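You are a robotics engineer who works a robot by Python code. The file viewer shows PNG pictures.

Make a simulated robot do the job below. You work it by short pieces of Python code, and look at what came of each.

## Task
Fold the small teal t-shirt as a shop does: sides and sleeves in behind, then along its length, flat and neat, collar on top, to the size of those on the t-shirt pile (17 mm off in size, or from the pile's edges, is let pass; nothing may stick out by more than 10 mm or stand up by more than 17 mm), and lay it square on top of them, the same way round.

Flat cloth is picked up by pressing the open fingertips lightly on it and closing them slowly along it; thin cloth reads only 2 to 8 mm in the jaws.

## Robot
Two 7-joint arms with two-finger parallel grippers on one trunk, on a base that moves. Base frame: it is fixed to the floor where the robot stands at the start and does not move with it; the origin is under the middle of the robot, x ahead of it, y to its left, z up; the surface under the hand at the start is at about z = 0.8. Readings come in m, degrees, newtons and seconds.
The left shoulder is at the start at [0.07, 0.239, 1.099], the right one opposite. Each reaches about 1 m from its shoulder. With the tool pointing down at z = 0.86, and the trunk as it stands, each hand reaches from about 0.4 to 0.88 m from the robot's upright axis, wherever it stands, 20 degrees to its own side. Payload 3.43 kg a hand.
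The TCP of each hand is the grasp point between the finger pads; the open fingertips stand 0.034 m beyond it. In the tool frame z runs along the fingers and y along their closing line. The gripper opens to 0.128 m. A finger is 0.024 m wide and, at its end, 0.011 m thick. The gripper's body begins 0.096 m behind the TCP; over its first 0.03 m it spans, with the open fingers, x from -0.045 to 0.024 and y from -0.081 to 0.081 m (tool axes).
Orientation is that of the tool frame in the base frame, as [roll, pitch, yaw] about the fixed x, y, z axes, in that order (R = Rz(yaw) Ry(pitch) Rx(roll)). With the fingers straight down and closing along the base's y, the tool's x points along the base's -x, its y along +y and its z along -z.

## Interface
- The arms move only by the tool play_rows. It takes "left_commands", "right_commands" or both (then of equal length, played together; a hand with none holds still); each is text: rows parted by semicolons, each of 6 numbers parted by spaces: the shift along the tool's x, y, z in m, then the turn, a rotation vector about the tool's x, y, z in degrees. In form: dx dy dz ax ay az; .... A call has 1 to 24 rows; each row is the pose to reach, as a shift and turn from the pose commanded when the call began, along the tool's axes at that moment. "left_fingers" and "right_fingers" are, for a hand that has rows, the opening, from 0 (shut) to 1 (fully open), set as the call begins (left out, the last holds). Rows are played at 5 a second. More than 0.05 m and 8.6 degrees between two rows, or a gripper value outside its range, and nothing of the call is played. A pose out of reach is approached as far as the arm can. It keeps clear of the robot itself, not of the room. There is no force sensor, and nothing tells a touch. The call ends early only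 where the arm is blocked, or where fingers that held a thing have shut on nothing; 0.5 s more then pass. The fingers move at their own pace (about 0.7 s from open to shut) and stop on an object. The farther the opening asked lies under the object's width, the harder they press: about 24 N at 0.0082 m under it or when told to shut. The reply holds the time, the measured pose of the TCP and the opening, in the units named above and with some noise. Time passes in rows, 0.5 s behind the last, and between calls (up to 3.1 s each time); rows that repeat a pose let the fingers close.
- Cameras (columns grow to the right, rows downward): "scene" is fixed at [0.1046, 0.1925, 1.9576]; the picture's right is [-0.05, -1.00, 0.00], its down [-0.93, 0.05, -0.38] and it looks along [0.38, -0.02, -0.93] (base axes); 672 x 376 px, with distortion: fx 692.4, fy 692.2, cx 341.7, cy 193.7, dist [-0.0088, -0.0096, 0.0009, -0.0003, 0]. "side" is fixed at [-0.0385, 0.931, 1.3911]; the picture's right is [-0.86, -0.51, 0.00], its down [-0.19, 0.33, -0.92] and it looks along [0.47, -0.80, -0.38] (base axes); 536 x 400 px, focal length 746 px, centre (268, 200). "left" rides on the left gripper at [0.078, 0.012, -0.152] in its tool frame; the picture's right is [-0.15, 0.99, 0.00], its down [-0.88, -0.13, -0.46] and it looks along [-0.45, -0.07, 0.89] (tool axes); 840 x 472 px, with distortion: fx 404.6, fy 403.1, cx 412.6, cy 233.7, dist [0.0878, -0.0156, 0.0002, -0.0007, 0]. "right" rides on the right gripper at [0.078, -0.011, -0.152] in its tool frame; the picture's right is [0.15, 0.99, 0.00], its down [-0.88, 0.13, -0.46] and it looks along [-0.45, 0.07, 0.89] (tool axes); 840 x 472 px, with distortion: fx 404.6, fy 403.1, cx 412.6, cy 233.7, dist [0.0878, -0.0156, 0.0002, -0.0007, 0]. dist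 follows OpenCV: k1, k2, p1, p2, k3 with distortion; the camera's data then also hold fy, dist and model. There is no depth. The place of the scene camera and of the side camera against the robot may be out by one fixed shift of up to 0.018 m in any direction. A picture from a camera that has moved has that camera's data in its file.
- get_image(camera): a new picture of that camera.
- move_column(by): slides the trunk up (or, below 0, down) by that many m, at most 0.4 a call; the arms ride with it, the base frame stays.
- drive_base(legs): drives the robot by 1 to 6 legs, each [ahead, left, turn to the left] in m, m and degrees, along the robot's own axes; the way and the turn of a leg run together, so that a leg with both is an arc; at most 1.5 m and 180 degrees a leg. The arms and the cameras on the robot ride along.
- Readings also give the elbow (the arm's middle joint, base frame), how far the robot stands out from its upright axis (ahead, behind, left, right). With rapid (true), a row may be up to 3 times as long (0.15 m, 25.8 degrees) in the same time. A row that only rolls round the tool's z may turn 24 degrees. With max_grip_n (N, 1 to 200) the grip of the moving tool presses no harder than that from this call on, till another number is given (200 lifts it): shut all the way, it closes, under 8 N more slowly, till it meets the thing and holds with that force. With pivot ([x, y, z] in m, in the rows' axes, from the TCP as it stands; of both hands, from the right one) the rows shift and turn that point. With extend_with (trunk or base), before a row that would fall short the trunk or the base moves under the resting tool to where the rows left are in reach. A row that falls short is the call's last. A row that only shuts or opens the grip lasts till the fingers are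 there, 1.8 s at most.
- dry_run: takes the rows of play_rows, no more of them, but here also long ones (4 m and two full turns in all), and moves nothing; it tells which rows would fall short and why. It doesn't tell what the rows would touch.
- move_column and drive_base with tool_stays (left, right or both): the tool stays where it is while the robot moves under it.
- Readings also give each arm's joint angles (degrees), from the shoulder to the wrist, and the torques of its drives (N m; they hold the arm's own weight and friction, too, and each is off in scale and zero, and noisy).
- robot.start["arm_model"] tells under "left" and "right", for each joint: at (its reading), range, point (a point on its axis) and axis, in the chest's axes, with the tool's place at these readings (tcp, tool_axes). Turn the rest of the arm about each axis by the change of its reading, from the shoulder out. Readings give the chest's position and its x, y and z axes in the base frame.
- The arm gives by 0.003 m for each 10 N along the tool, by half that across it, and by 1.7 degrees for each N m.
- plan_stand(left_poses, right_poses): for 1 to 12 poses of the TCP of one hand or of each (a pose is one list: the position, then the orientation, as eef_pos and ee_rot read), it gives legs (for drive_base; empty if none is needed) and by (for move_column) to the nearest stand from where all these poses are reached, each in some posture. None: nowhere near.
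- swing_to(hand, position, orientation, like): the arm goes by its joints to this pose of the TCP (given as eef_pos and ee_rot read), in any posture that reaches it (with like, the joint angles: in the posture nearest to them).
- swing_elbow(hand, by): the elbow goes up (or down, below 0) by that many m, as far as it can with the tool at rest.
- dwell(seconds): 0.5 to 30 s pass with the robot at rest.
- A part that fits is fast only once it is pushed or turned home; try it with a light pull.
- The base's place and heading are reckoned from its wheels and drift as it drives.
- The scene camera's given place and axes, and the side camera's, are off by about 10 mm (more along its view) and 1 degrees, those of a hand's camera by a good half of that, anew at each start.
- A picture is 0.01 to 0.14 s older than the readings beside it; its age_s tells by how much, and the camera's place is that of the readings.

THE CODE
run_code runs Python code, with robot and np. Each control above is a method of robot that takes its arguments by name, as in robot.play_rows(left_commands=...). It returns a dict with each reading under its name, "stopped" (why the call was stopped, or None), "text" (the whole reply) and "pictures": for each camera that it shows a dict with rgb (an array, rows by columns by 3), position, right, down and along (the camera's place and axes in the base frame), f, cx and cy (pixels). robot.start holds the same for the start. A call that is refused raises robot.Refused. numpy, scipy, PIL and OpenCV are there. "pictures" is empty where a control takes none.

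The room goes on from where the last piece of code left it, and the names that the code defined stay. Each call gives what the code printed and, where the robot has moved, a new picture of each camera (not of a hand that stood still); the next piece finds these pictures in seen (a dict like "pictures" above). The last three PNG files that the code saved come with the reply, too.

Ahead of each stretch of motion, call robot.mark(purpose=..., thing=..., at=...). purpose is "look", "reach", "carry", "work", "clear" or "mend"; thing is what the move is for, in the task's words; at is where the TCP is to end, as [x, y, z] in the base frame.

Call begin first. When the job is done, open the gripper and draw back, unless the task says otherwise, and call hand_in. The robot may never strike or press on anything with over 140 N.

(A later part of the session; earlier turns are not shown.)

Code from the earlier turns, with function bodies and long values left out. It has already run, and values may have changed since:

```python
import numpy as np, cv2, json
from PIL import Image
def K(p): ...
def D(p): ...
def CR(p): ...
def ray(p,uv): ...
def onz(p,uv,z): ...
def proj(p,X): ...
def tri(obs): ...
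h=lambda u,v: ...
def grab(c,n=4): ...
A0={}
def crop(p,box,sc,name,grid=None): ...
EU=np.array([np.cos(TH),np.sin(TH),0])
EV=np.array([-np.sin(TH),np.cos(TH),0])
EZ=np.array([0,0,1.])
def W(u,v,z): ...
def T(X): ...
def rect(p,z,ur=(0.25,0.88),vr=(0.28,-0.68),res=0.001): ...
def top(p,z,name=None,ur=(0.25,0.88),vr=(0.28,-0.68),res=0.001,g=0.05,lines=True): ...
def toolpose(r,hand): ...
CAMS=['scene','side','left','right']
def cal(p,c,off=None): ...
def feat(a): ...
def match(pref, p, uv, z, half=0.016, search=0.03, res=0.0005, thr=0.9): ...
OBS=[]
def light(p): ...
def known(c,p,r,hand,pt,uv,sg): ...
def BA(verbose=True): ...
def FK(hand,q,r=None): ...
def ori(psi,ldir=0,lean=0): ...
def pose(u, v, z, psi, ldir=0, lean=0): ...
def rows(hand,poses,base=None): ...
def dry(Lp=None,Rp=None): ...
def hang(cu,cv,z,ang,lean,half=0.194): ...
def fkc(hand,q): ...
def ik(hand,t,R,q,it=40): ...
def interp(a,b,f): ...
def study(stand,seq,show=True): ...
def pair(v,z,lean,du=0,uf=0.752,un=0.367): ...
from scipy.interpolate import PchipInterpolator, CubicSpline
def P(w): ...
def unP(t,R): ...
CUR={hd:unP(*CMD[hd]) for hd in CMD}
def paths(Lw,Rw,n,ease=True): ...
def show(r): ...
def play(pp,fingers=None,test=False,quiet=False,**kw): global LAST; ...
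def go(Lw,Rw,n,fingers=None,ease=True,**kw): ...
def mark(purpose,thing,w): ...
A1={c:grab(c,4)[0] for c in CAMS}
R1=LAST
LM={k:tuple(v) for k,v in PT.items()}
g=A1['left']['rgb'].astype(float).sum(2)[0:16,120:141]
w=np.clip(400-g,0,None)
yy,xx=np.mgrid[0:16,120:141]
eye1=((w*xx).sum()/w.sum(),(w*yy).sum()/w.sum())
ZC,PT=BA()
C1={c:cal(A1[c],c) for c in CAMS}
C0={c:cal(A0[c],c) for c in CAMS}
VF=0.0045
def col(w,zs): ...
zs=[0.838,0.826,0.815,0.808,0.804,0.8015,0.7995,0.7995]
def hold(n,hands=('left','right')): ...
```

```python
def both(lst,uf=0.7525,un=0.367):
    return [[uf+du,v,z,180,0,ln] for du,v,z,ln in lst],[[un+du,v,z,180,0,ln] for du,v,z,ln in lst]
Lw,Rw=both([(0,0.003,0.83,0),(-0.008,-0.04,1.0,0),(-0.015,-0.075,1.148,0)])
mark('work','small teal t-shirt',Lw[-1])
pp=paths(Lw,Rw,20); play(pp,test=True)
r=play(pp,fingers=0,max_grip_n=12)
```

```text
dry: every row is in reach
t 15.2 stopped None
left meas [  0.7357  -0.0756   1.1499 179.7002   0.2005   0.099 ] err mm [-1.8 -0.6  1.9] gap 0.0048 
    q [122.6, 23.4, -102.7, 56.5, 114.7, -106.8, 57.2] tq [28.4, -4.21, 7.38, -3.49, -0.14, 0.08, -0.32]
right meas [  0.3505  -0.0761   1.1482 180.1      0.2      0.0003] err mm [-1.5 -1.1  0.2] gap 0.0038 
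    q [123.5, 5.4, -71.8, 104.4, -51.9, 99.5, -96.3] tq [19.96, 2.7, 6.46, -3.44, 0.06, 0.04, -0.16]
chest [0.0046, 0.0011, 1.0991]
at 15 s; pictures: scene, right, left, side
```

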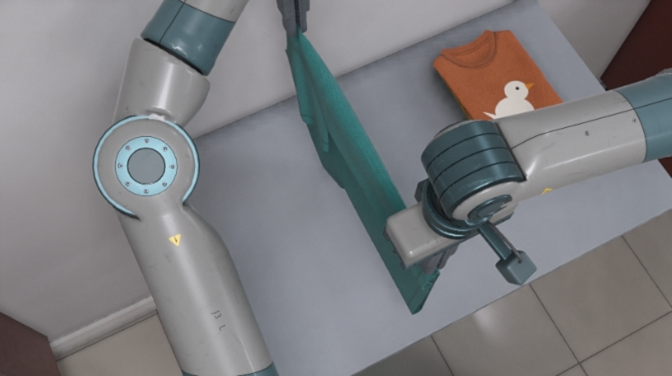

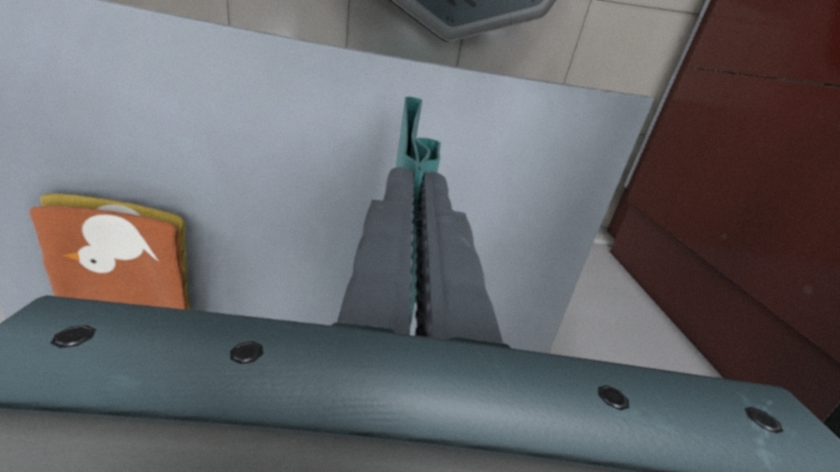

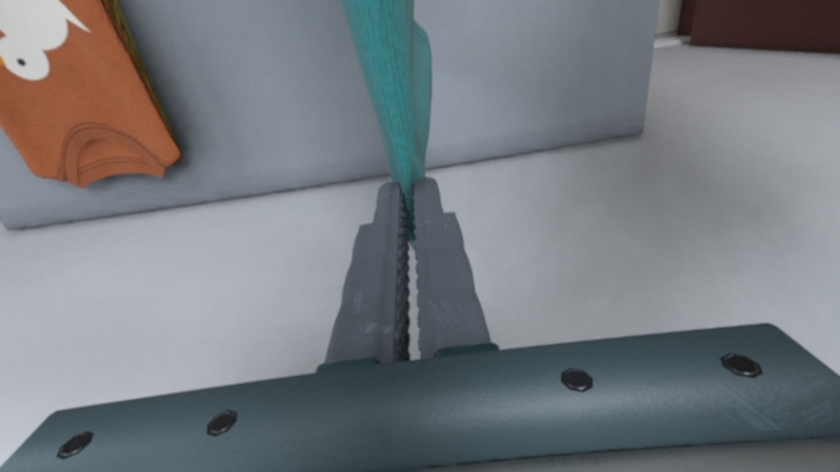

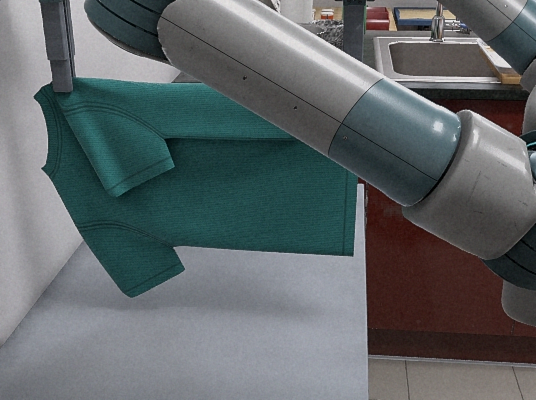

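```python
def rectv(p,v,ur=(0.28,0.86),zr=(0.78,1.22),res=0.001,name=None,g=0.05):
    us=np.arange(ur[1],ur[0],-res); zs=np.arange(zr[1],zr[0],-res); Z,U=np.meshgrid(zs,us,indexing='ij')
    X=U[...,None]*EU+v*EV+Z[...,None]*EZ; m=proj(p,X.reshape(-1,3)).reshape(*U.shape,2).astype(np.float32)
    a=cv2.remap(p['rgb'],m[...,0],m[...,1],cv2.INTER_CUBIC); o=a.copy()
    for u in np.arange(np.ceil(ur[0]/g)*g,ur[1],g): x=int(round((ur[1]-u)/res)); cv2.line(o,(x,0),(x,a.shape[0]),(255,255,0),1)
    for z in np.arange(np.ceil(zr[0]/g)*g,zr[1],g): y=int(round((zr[1]-z)/res)); cv2.line(o,(0,y),(a.shape[1],y),(255,255,0),1)
    a=cv2.addWeighted(a,0.75,o,0.25,0)
    for u in np.arange(np.ceil(ur[0]/g)*g,ur[1],g): cv2.putText(a,f'{u:.2f}',(int(round((ur[1]-u)/res))-14,12),0,0.4,(255,255,0),1)
    for z in np.arange(np.ceil(zr[0]/g)*g,zr[1],g): cv2.putText(a,f'{z:.2f}',(2,int(round((zr[1]-z)/res))+4),0,0.4,(255,255,0),1)
    if name: Image.fromarray(a).save(name)
    return a
def look(n=3,cams=CAMS): return {c:cal(grab(c,n)[0],c) for c in cams}
def bright(p,g=0.7): q=dict(p); q['rgb']=(255*(p['rgb']/255.)**g).astype(np.uint8); return q
C2=look(4)
crop(bright(C2['right']),(370,80,470,210),8,'a.png',10)
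rectv(bright(C2['side']),-0.076,res=0.0005,name='b.png')
crop(bright(C2['scene']),(250,0,480,330),3,'c.png',20)
```

```text
at 15 s; pictures: a.png, b.png, c.png
```

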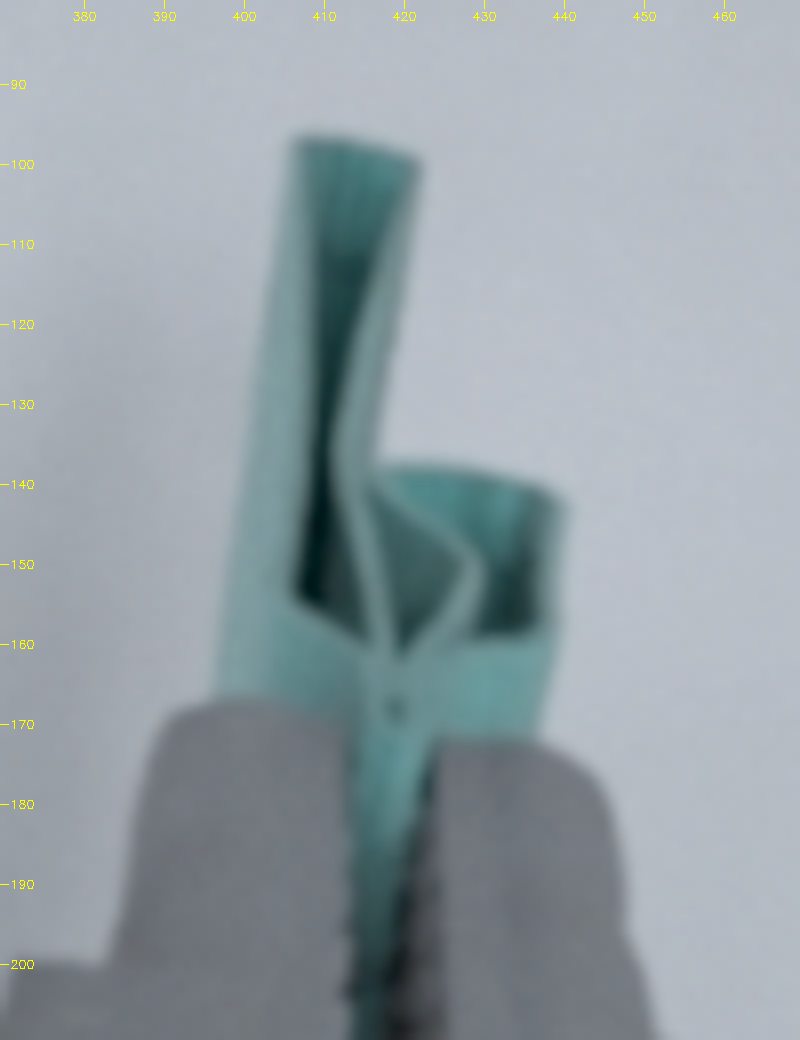

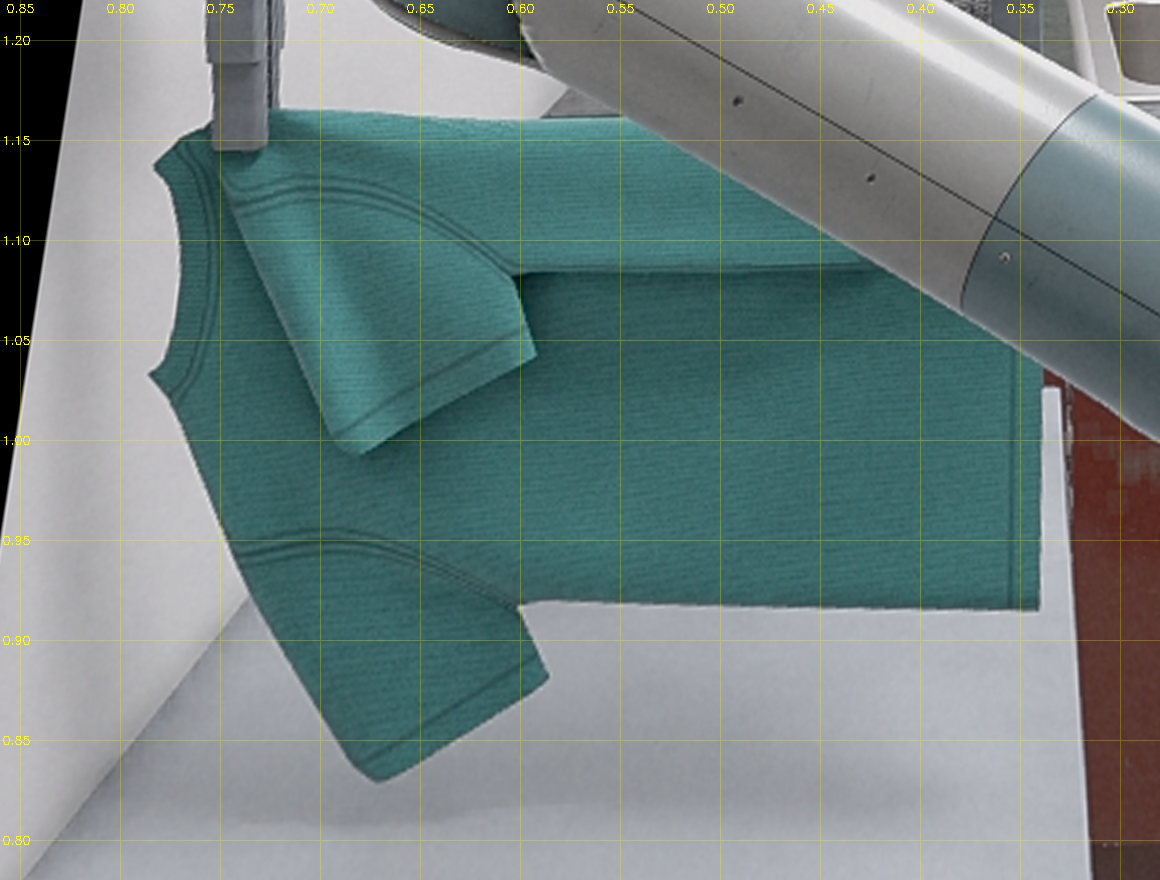

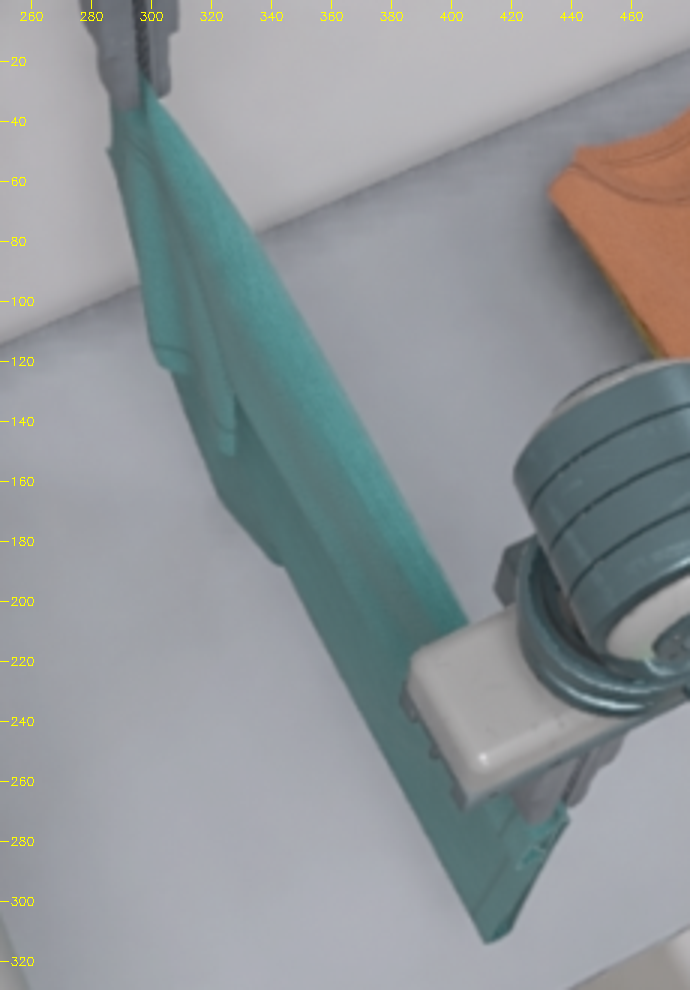

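```python
Lw,Rw=both([(-0.015,-0.09,1.125,1),(-0.015,-0.205,1.045,8),(-0.015,-0.325,0.962,15)])
mark('work','small teal t-shirt',Lw[-1])
pp=paths(Lw,Rw,22); d=play(pp,test=True)
if 'every row' in d['text']: r=play(pp)
```

```text
dry: every row is in reach
t 21.1 stopped None
left meas [  0.7353  -0.3272   0.9638 179.8869  -0.0717  14.9002] err mm [-2.2 -2.2  1.8] gap 0.0048 
    q [103.6, 5.4, -99.4, 44.5, 111.9, -80.7, 62.0] tq [32.84, -0.11, 7.53, -2.17, 0.1, 0.4, -0.32]
right meas [  0.3506  -0.3259   0.9625 180.0733  -0.2218  15.1997] err mm [-1.4 -0.9  0.5] gap 0.0038 
    q [111.9, 30.4, -92.3, 128.8, -74.6, 99.7, -107.1] tq [21.26, -2.9, 7.07, -1.23, -0.08, 0.3, -0.02]
chest [0.0053, -0.0005, 1.0995]
at 21 s; pictures: scene, right, left, side
```

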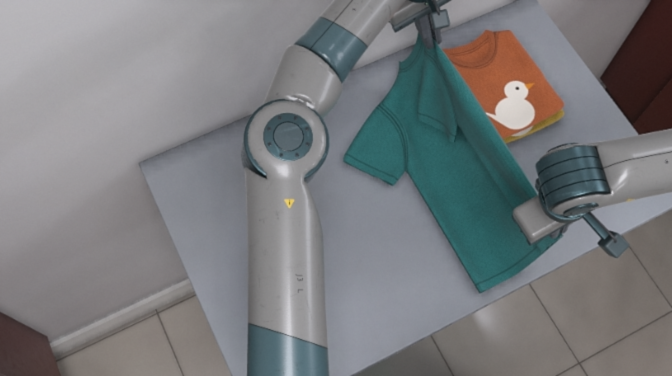

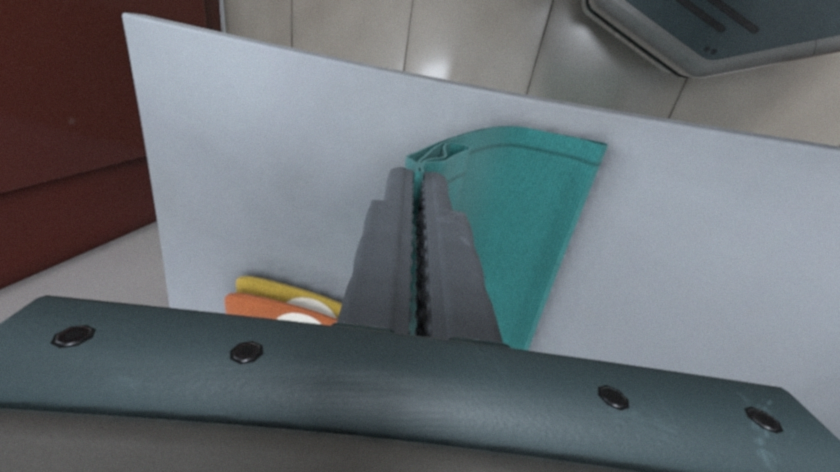

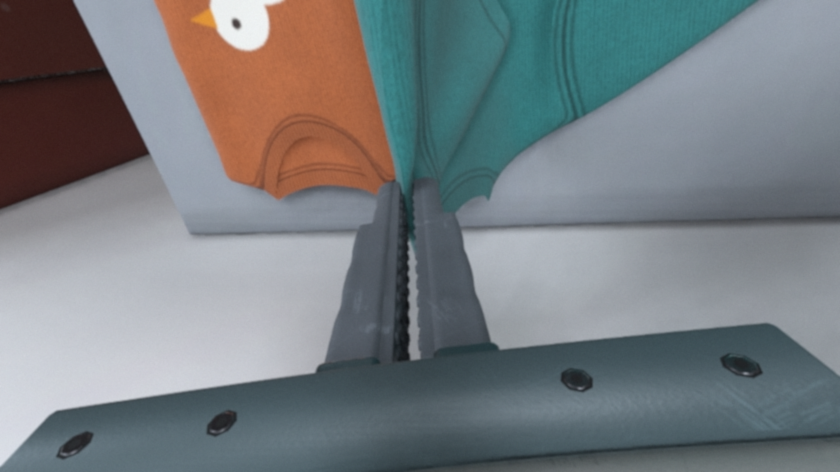

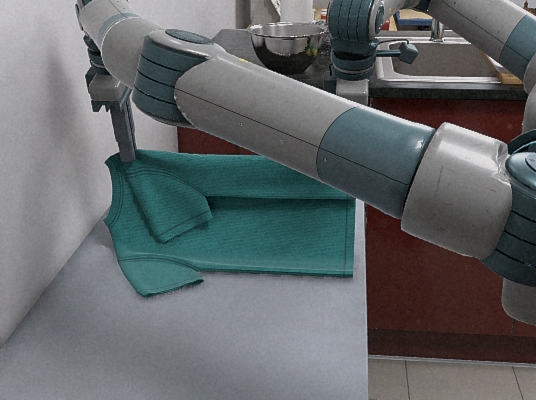

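```python
C3=look(4)
ims=[top(bright(C3[c]),0.803,ur=(0.28,0.86),vr=(0.0,-0.42),res=0.0007) for c in ['scene','side','right']]
Image.fromarray(np.hstack(ims)).save('a.png')
crop(bright(C3['right']),(380,100,630,240),6,'b.png',20)
crop(bright(C3['side']),(80,130,380,320),5,'c.png',20)
print('hem corner',T(tri([(C3['right'],(606.5,144)),(C3['scene'],(480,292)),(C3['side'],(352,277))])[0]))
```

```text
hem corner [ 0.338  -0.2191  0.804 ]
at 21 s; pictures: a.png, b.png, c.png
```

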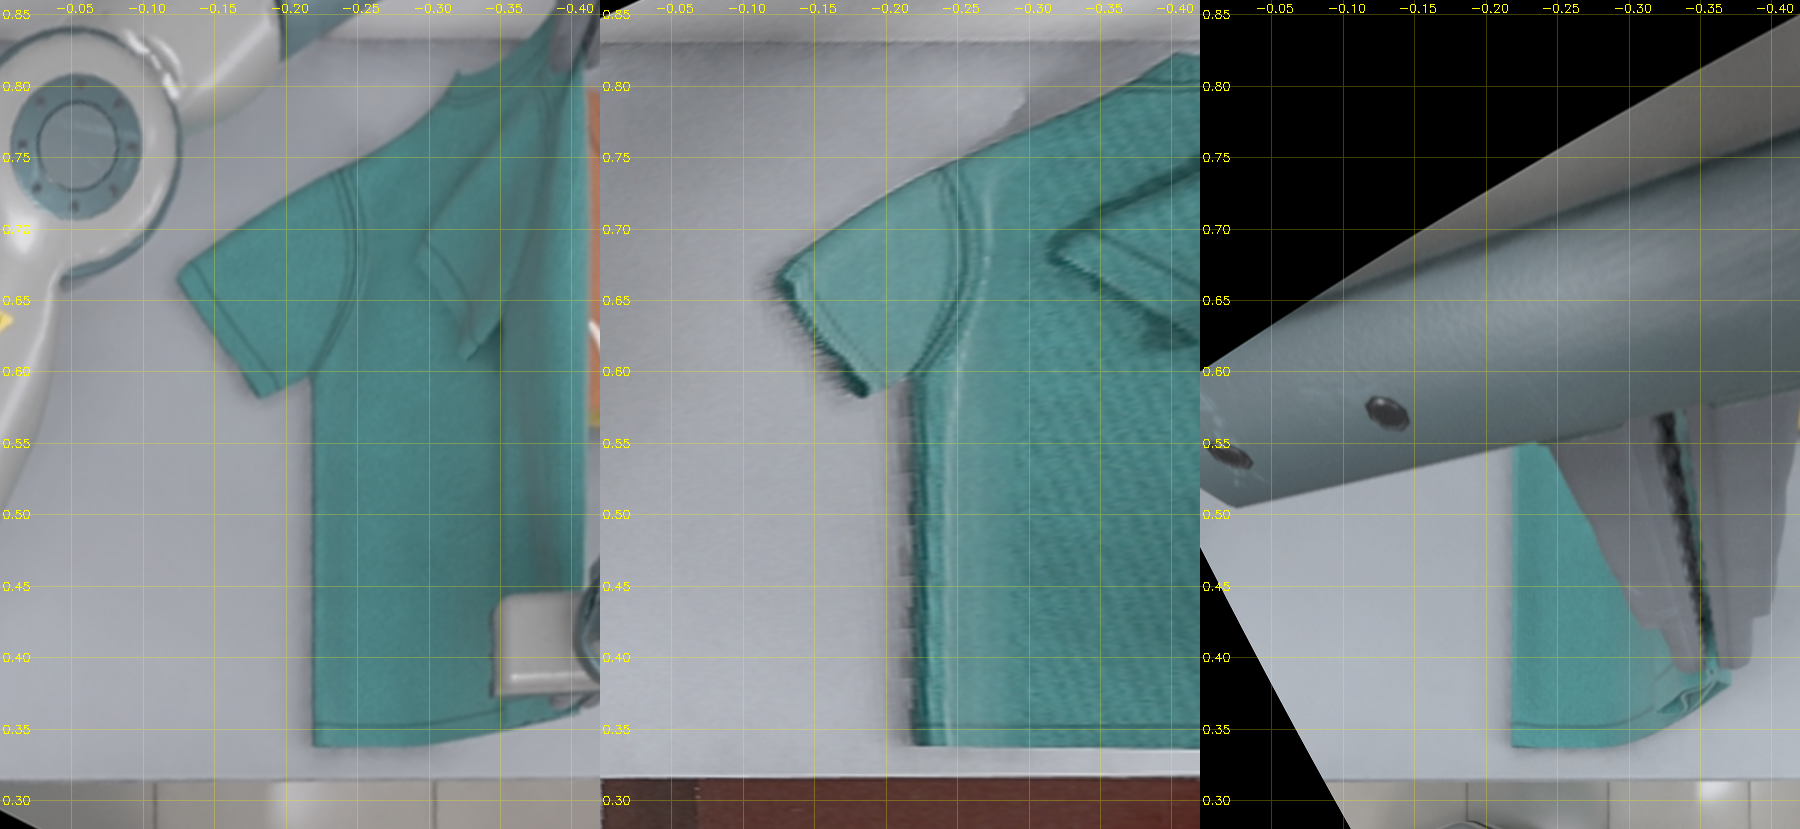

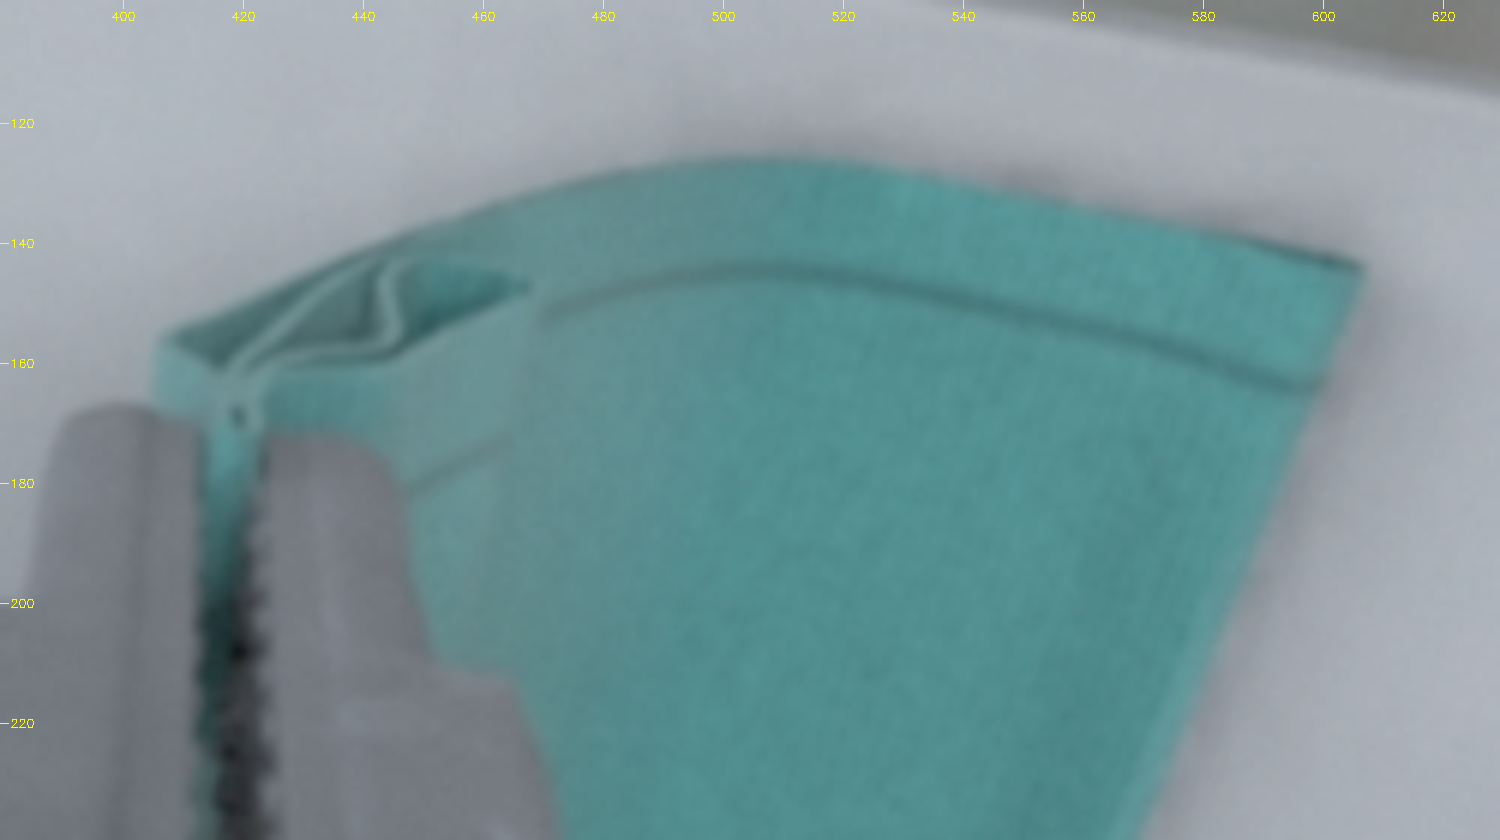

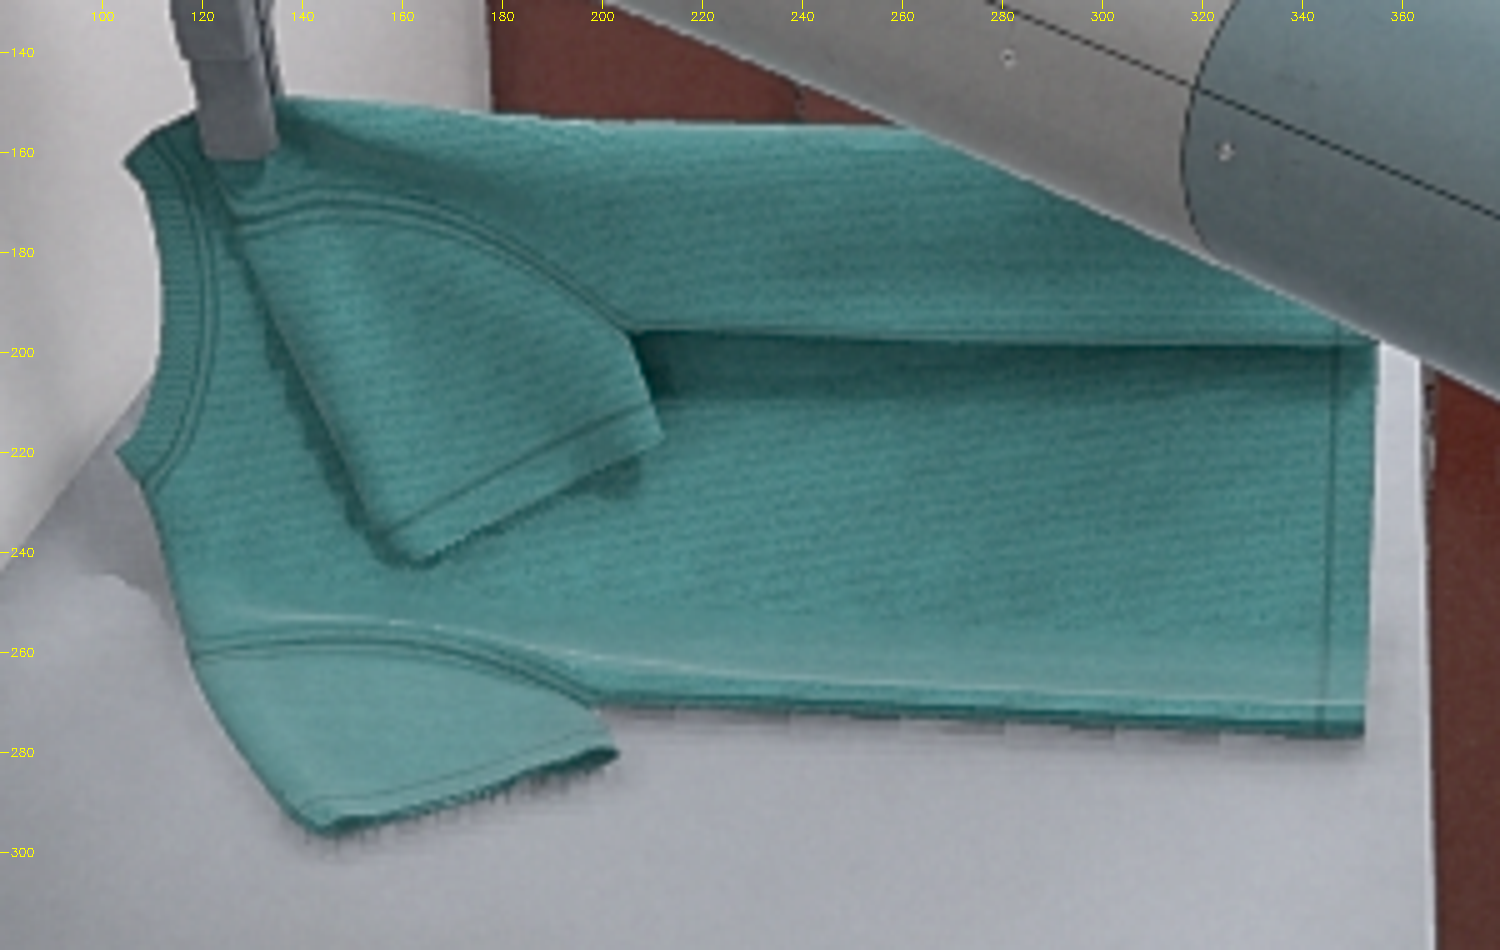

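```python
def onu(p,uv,u):
    o,d=ray(p,uv); return T(o+d*(u-o@EU)/(d@EU))
prof=np.array([onu(C3['right'],uv,0.338) for uv in [(606.5,144),(580,137.5),(560,133.5),(540,129.5),(520,126.3),(500,125.8),(480,128.5),(460,133.5),(440,140),(420,149),(406,156)]]); print(prof[:,1:])
import time
def sim(path,Lb,L1,L2,mu=0.4,muc=0.5,ds=0.008,x0=None,t=0.004):
    # 2D heavy elastica, two strands from the jaws; implicit quasi-static steps with smoothed friction
    from scipy.optimize import minimize
    n1=int(round(L1/ds));n2=int(round(L2/ds)); d1=L1/n1; d2=L2/max(n2,1)
    v,z,ln=path[0]
    X=np.vstack([np.c_[np.full(n1,v-0.002),z-d1*np.arange(1,n1+1)],np.c_[np.full(n2,v+0.003),z-d2*np.arange(1,n2+1)]]) if x0 is None else x0.copy()
    out=[];B=Lb**3;ks=20.;kc=15.
    N=len(X); I,J=np.triu_indices(N,1); ok=(np.abs(I-J)>2)|((I<n1)!=(J<n1)); I=I[ok];J=J[ok]
    for v,z,ln in path:
        a=np.radians(ln); up=np.array([np.sin(a),np.cos(a)]); nr=np.array([np.cos(a),-np.sin(a)]); c=np.array([v,z]); Xo=X.copy()
        fn=kc*np.maximum(0,0.801-Xo[:,1]); dd=Xo[I]-Xo[J]; dist=np.linalg.norm(dd,axis=1); near=dist<0.03; i_,j_=I[near],J[near]; R0=np.hypot(t,ds/2)
        pn=kc*np.maximum(0,R0-dist[near]); tg=np.gradient(Xo,axis=0); tg/=np.linalg.norm(tg,axis=1)[:,None]; tp=tg[i_]
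        def E(x):
            Y=x.reshape(-1,2)*1e-3; G=np.zeros_like(Y); e=0
            for sl,d,off in ((slice(0,n1),d1,-0.002),(slice(n1,N),d2,0.003)):
                if sl.start==sl.stop: continue
                Z=np.vstack([c+off*nr+d*up,c+off*nr,Y[sl]]); g=np.zeros_like(Z)
                s_=np.diff(Z,axis=0); l=np.linalg.norm(s_,axis=1); e+=0.5*ks*((l-d)**2).sum(); f=(ks*(l-d)/l)[:,None]*s_; g[1:]+=f; g[:-1]-=f
                k=s_[1:]-s_[:-1]; e+=0.5*B/d**3*(k**2).sum(); f=B/d**3*k; g[2:]+=f; g[1:-1]-=2*f; g[:-2]+=f
                e+=d*(Z[2:,1]-0.8).sum(); g[2:,1]+=d; G[sl]=g[2:]
            p=np.maximum(0,0.801-Y[:,1]); e+=0.5*kc*(p**2).sum(); G[:,1]-=kc*p
            dx=Y[:,0]-Xo[:,0]; sq=np.sqrt(dx**2+1e-8); e+=(mu*fn*sq).sum(); G[:,0]+=mu*fn*dx/sq
            q=Y[i_]-Y[j_]; l=np.linalg.norm(q,axis=1); p=np.maximum(0,R0-l); e+=0.5*kc*(p**2).sum(); f=-(kc*p/l)[:,None]*q
            sl_=((q-(Xo[i_]-Xo[j_]))*tp).sum(1); sq=np.sqrt(sl_**2+1e-8); e+=(muc*pn*sq).sum(); f+=(muc*pn*sl_/sq)[:,None]*tp
            np.add.at(G,i_,f); np.add.at(G,j_,-f)
            e+=0.5*0.05*((Y-Xo)**2).sum(); G+=0.05*(Y-Xo)
            return e*1e6,G.ravel()*1e3
        X=minimize(E,X.ravel()*1e3,jac=True,method='L-BFGS-B',options=dict(maxiter=250,ftol=1e-13)).x.reshape(-1,2)*1e-3
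        out.append((X.copy(),n1,c))
    return out
def dens(wp,step=0.003):
    wp=np.array(wp,float); k=np.r_[0,np.cumsum(np.linalg.norm(np.diff(wp[:,:2],axis=0),axis=1)+1e-6)]
    return PchipInterpolator(k,wp)(np.linspace(0,k[-1],int(k[-1]/step)+2))
def draw(frames,vr=(-0.05,-0.40),zr=(0.79,1.0),res=0.0005,pts=None,label=''):
    a=np.full((int((zr[1]-zr[0])/res),int((vr[0]-vr[1])/res),3),255,np.uint8)
    px=lambda Y:np.c_[(vr[0]-Y[:,0])/res,(zr[1]-Y[:,1])/res].astype(np.int32)
    for v in np.arange(-0.4,0.2,0.05): x=int((vr[0]-v)/res); cv2.line(a,(x,0),(x,a.shape[0]),(225,225,225)); cv2.putText(a,f'{v:.2f}',(x-15,12),0,0.4,(0,0,0))
    for X,n1,c in frames:
        cv2.polylines(a,[px(np.vstack([c,X[:n1]]))],False,(0,0,200),1); cv2.polylines(a,[px(np.vstack([c,X[n1:]]))],False,(200,0,0),1)
    if pts is not None:
        for q in px(pts): cv2.circle(a,tuple(int(i) for i in q),3,(0,150,0),-1)
    cv2.putText(a,label,(10,40),0,0.6,(0,0,0)); return a
t0=time.time(); ph1=dens([(-0.076,1.149,0),(-0.091,1.126,1),(-0.206,1.046,8),(-0.326,0.963,15)],0.004); ims=[];S1={}
for Lb in (0.018,0.026,0.034):
    o=sim(ph1,Lb,0.235,0.072); S1[Lb]=o[-1][0]; ims.append(draw(o[-1:],pts=prof[:,1:],label=str(Lb)))
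Image.fromarray(np.hstack(ims)).resize((1575,315)).save('a.png'); print(time.time()-t0)
```

```text
[[-0.2175  0.8004]
 [-0.2363  0.7943]
 [-0.2516  0.7937]
 [-0.2672  0.7933]
 [-0.2831  0.7967]
 [-0.2981  0.8117]
 [-0.3108  0.8379]
 [-0.3208  0.8682]
 [-0.3284  0.8977]
 [-0.3335  0.9276]
 [-0.3361  0.9464]]
7.099594593048096
at 21 s; pictures: a.png
```

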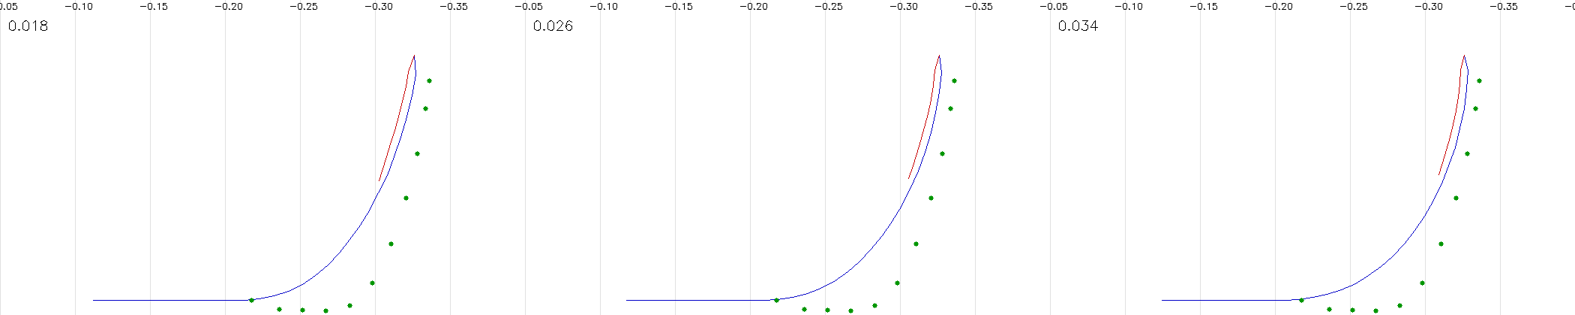

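```python
from scipy.optimize import minimize
def sim(path,Lb,L1,L2,mu=0.3,muc=0.5,ds=0.007,st=None,t=0.005):
    n1=int(round(L1/ds));n2=int(round(L2/ds)); N=n1+n2; d=np.r_[np.full(n1,L1/n1),np.full(n2,L2/n2)]
    B=Lb**3;kc=60.; I,J=np.triu_indices(N,1); ok=(np.abs(I-J)>2)|((I<n1)!=(J<n1)); I=I[ok];J=J[ok]; S=(slice(0,n1),slice(n1,N))
    def pos(th,c,nr):
        s_=np.c_[-np.sin(th),-np.cos(th)]*d[:,None]
        return np.vstack([c-0.003*nr+np.cumsum(s_[S[0]],0),c+0.003*nr+np.cumsum(s_[S[1]],0)])
    v,z,ln=path[0]; a=np.radians(ln)
    th=np.zeros(N) if st is None else st.copy(); X=pos(th,np.array([v,z]),np.array([np.cos(a),-np.sin(a)])); out=[]; R0=np.hypot(t,ds/2)
    for v,z,ln in path:
        a=np.radians(ln); nr=np.array([np.cos(a),-np.sin(a)]); c=np.array([v,z]); Xo=X.copy()
        fn=kc*np.maximum(0,0.802-Xo[:,1]); dist=np.linalg.norm(Xo[I]-Xo[J],axis=1); near=dist<0.025; i_,j_=I[near],J[near]
        pn=kc*np.maximum(0,R0-dist[near]); tp=np.c_[np.sin(th),np.cos(th)][i_]; qo=Xo[i_]-Xo[j_]
        def E(th):
            Y=pos(th,c,nr); G=np.zeros_like(Y); e=(d*(Y[:,1]-0.8)).sum(); G[:,1]=d; g=np.zeros(N)
            p=np.maximum(0,0.802-Y[:,1]); e+=0.5*kc*(p**2).sum(); G[:,1]-=kc*p
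            dx=Y[:,0]-Xo[:,0]; sq=np.sqrt(dx**2+4e-9); e+=(mu*fn*sq).sum(); G[:,0]+=mu*fn*dx/sq
            q=Y[i_]-Y[j_]; l=np.linalg.norm(q,axis=1); p=np.maximum(0,R0-l); e+=0.5*kc*(p**2).sum(); f=-(kc*p/l)[:,None]*q
            sl_=((q-qo)*tp).sum(1); sq=np.sqrt(sl_**2+4e-9); e+=(muc*pn*sq).sum(); f+=(muc*pn*sl_/sq)[:,None]*tp
            np.add.at(G,i_,f); np.add.at(G,j_,-f); e+=0.5*0.02*((Y-Xo)**2).sum(); G+=0.02*(Y-Xo)
            for sl in S:
                k=np.diff(np.r_[a,th[sl]]); dd=d[sl][0]; e+=0.5*B/dd*(k**2).sum(); gg=B/dd*k; gg[:-1]-=gg[1:].copy()
                Gc=np.cumsum(G[sl][::-1],0)[::-1]; g[sl]=gg+dd*(-np.cos(th[sl])*Gc[:,0]+np.sin(th[sl])*Gc[:,1])
            return e*1e3,g*1e3
        th=minimize(E,th,jac=True,method='L-BFGS-B',options=dict(maxiter=200,ftol=1e-12,gtol=1e-4)).x; X=pos(th,c,nr)
        out.append((X.copy(),n1,c))
    return out,th
prof=np.array([onu(C3['right'],uv,0.3362) for uv in [(580,137.5),(560,133.5),(540,129.5),(520,126.3),(500,125.8),(480,128.5),(460,133.5),(440,140),(420,149),(406,156)]]+[[0,-0.219,0.803]])
t0=time.time(); ph1=dens([(-0.076,1.149,0),(-0.091,1.126,1),(-0.206,1.046,8),(-0.326,0.963,15)],0.003); ims=[];S1={}
for Lb,mu in ((0.015,0.3),(0.022,0.3),(0.03,0.3)):
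    o,S1[Lb]=sim(ph1,Lb,0.235,0.072,mu=mu); ims.append(draw(o[-1:],pts=prof[:,1:],label=str(Lb)))
Image.fromarray(np.hstack(ims)).resize((1575,315)).save('a.png'); print(time.time()-t0)
```

```text
1.1497197151184082
at 21 s; pictures: a.png
```

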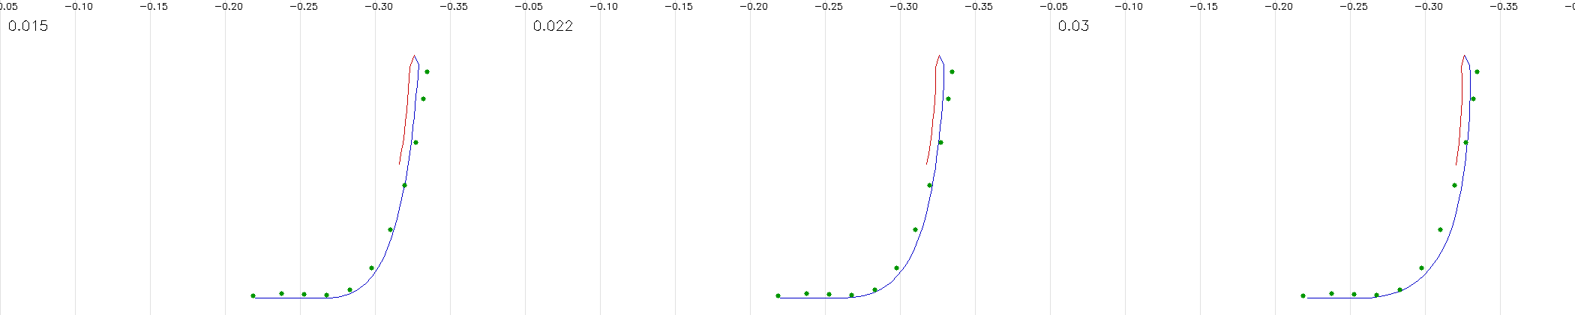

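```python
def trial(wp,Lbs=(0.015,0.022,0.03),mu=0.4,muc=0.6):
    ims=[]
    for L1,L2 in ((0.235,0.072),(0.325,0.162)):
        row=[]
        for Lb in Lbs:
            o,st=sim(ph1,Lb,L1,L2,mu=0.3); o,st=sim(dens(wp,0.002),Lb,L1,L2,st=st,mu=mu,muc=muc)
            X,n1,c=o[-1]; fr=o[::len(o)//4][:4]+o[-1:]
            row.append(draw(fr,zr=(0.79,0.97),label=f'Lb{Lb} fold {X[:n1,0].min():.3f} e1 {X[n1-1,0]:.3f} e2 {X[-1,0]:.3f} h {X[X[:,0]<-0.2,1].max()-0.8:.3f}'))
        ims.append(np.hstack(row))
    return np.vstack(ims)
A=trial([(-0.326,0.963,15),(-0.23,0.888,25),(-0.132,0.814,36)])
Bq=trial([(-0.326,0.963,15),(-0.30,0.925,18),(-0.24,0.868,26),(-0.18,0.828,33),(-0.132,0.814,36)])
Image.fromarray(np.vstack([A,Bq])).resize((1890,1296)).save('a.png')
```

```text
at 21 s; pictures: a.png
```

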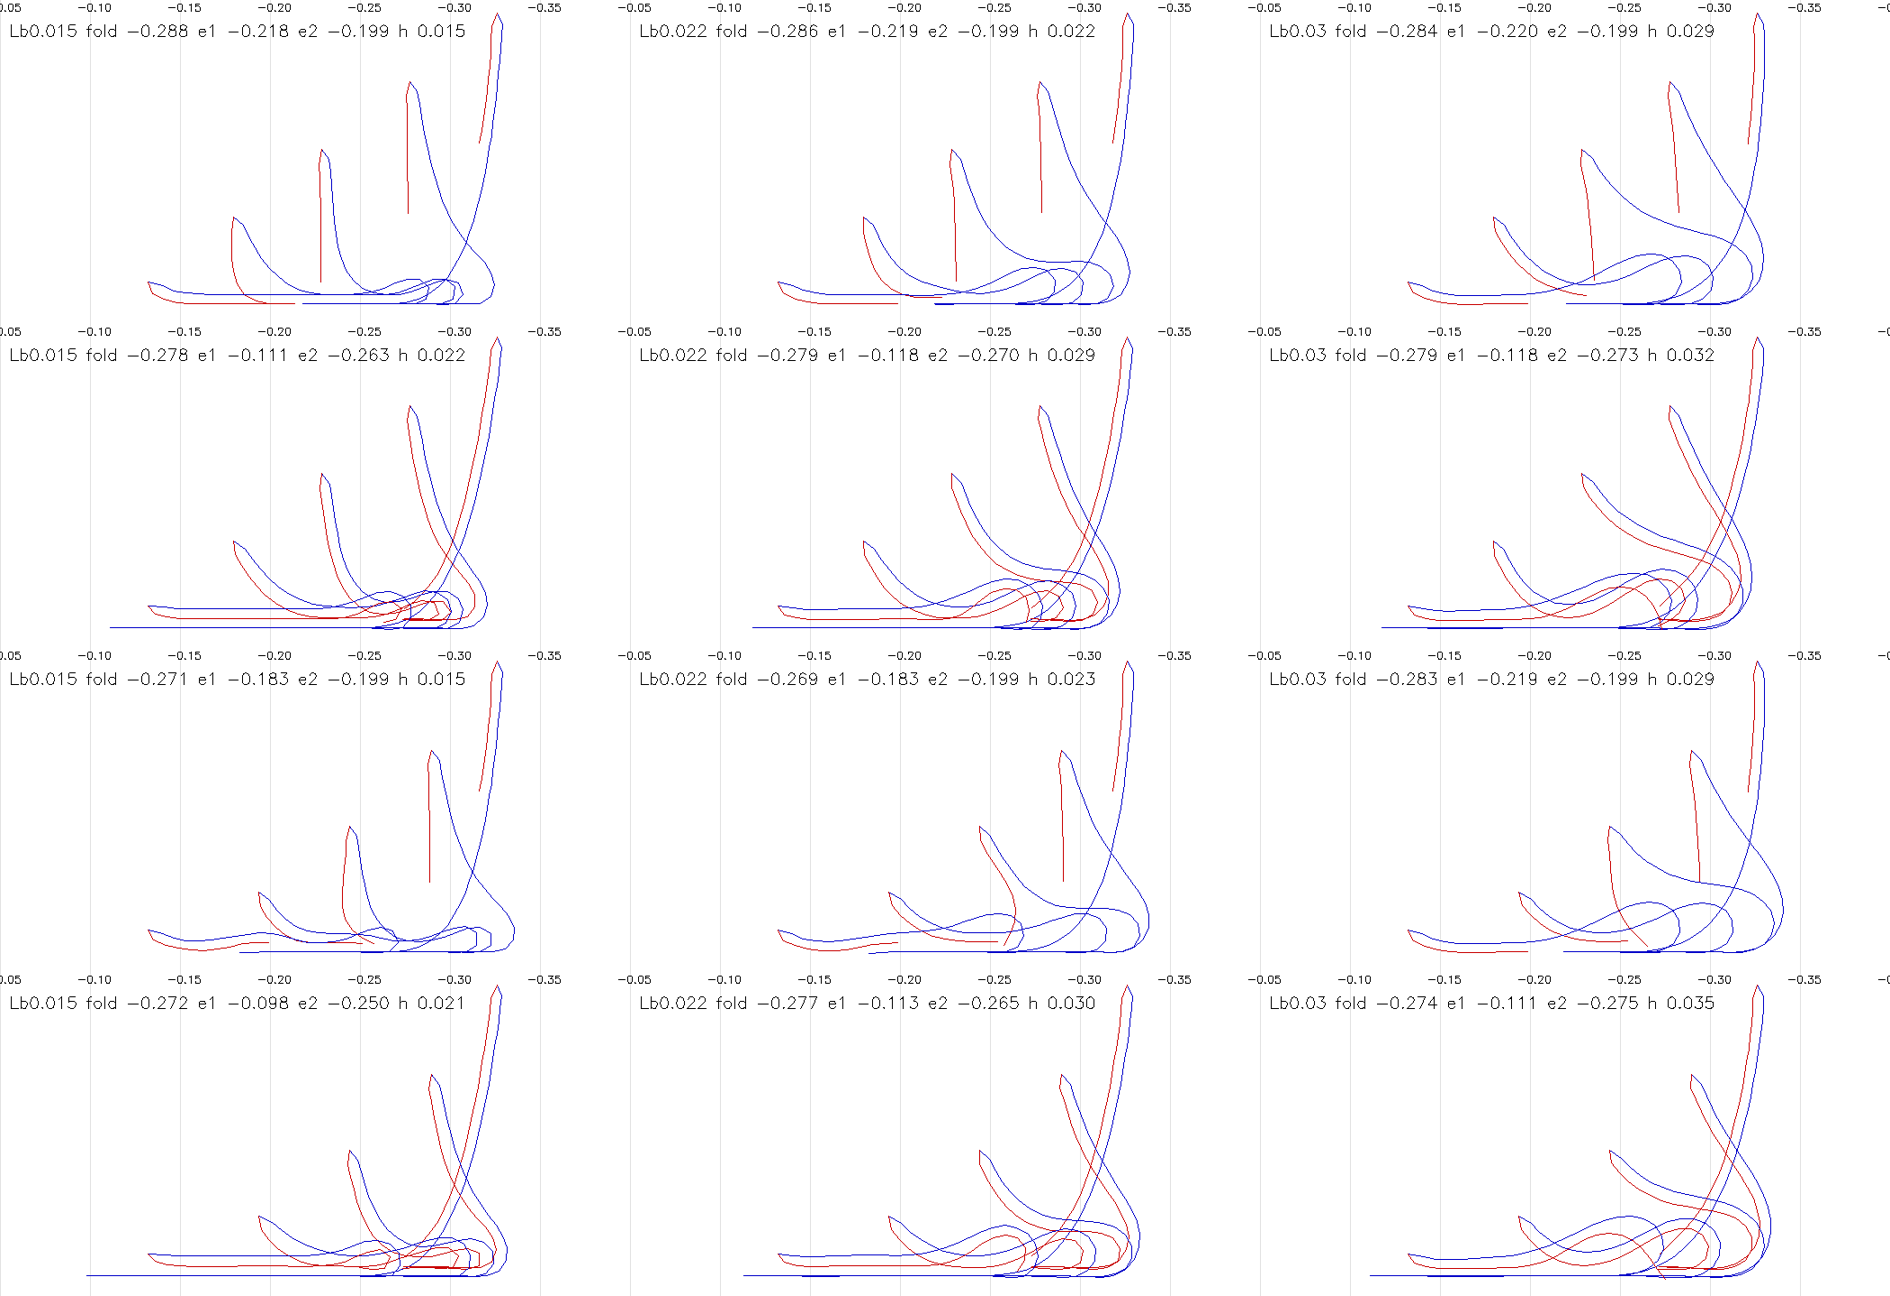

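```python
A=trial([(-0.326,0.963,15),(-0.275,0.936,21),(-0.22,0.895,28),(-0.17,0.848,33),(-0.134,0.814,36)],mu=0.3,muc=0.7)
Bq=trial([(-0.326,0.963,15),(-0.275,0.948,21),(-0.22,0.914,28),(-0.17,0.862,33),(-0.134,0.814,36)],mu=0.3,muc=0.7)
Image.fromarray(np.vstack([A,Bq])).resize((1890,1296)).save('a.png')
```

```text
at 21 s; pictures: a.png
```

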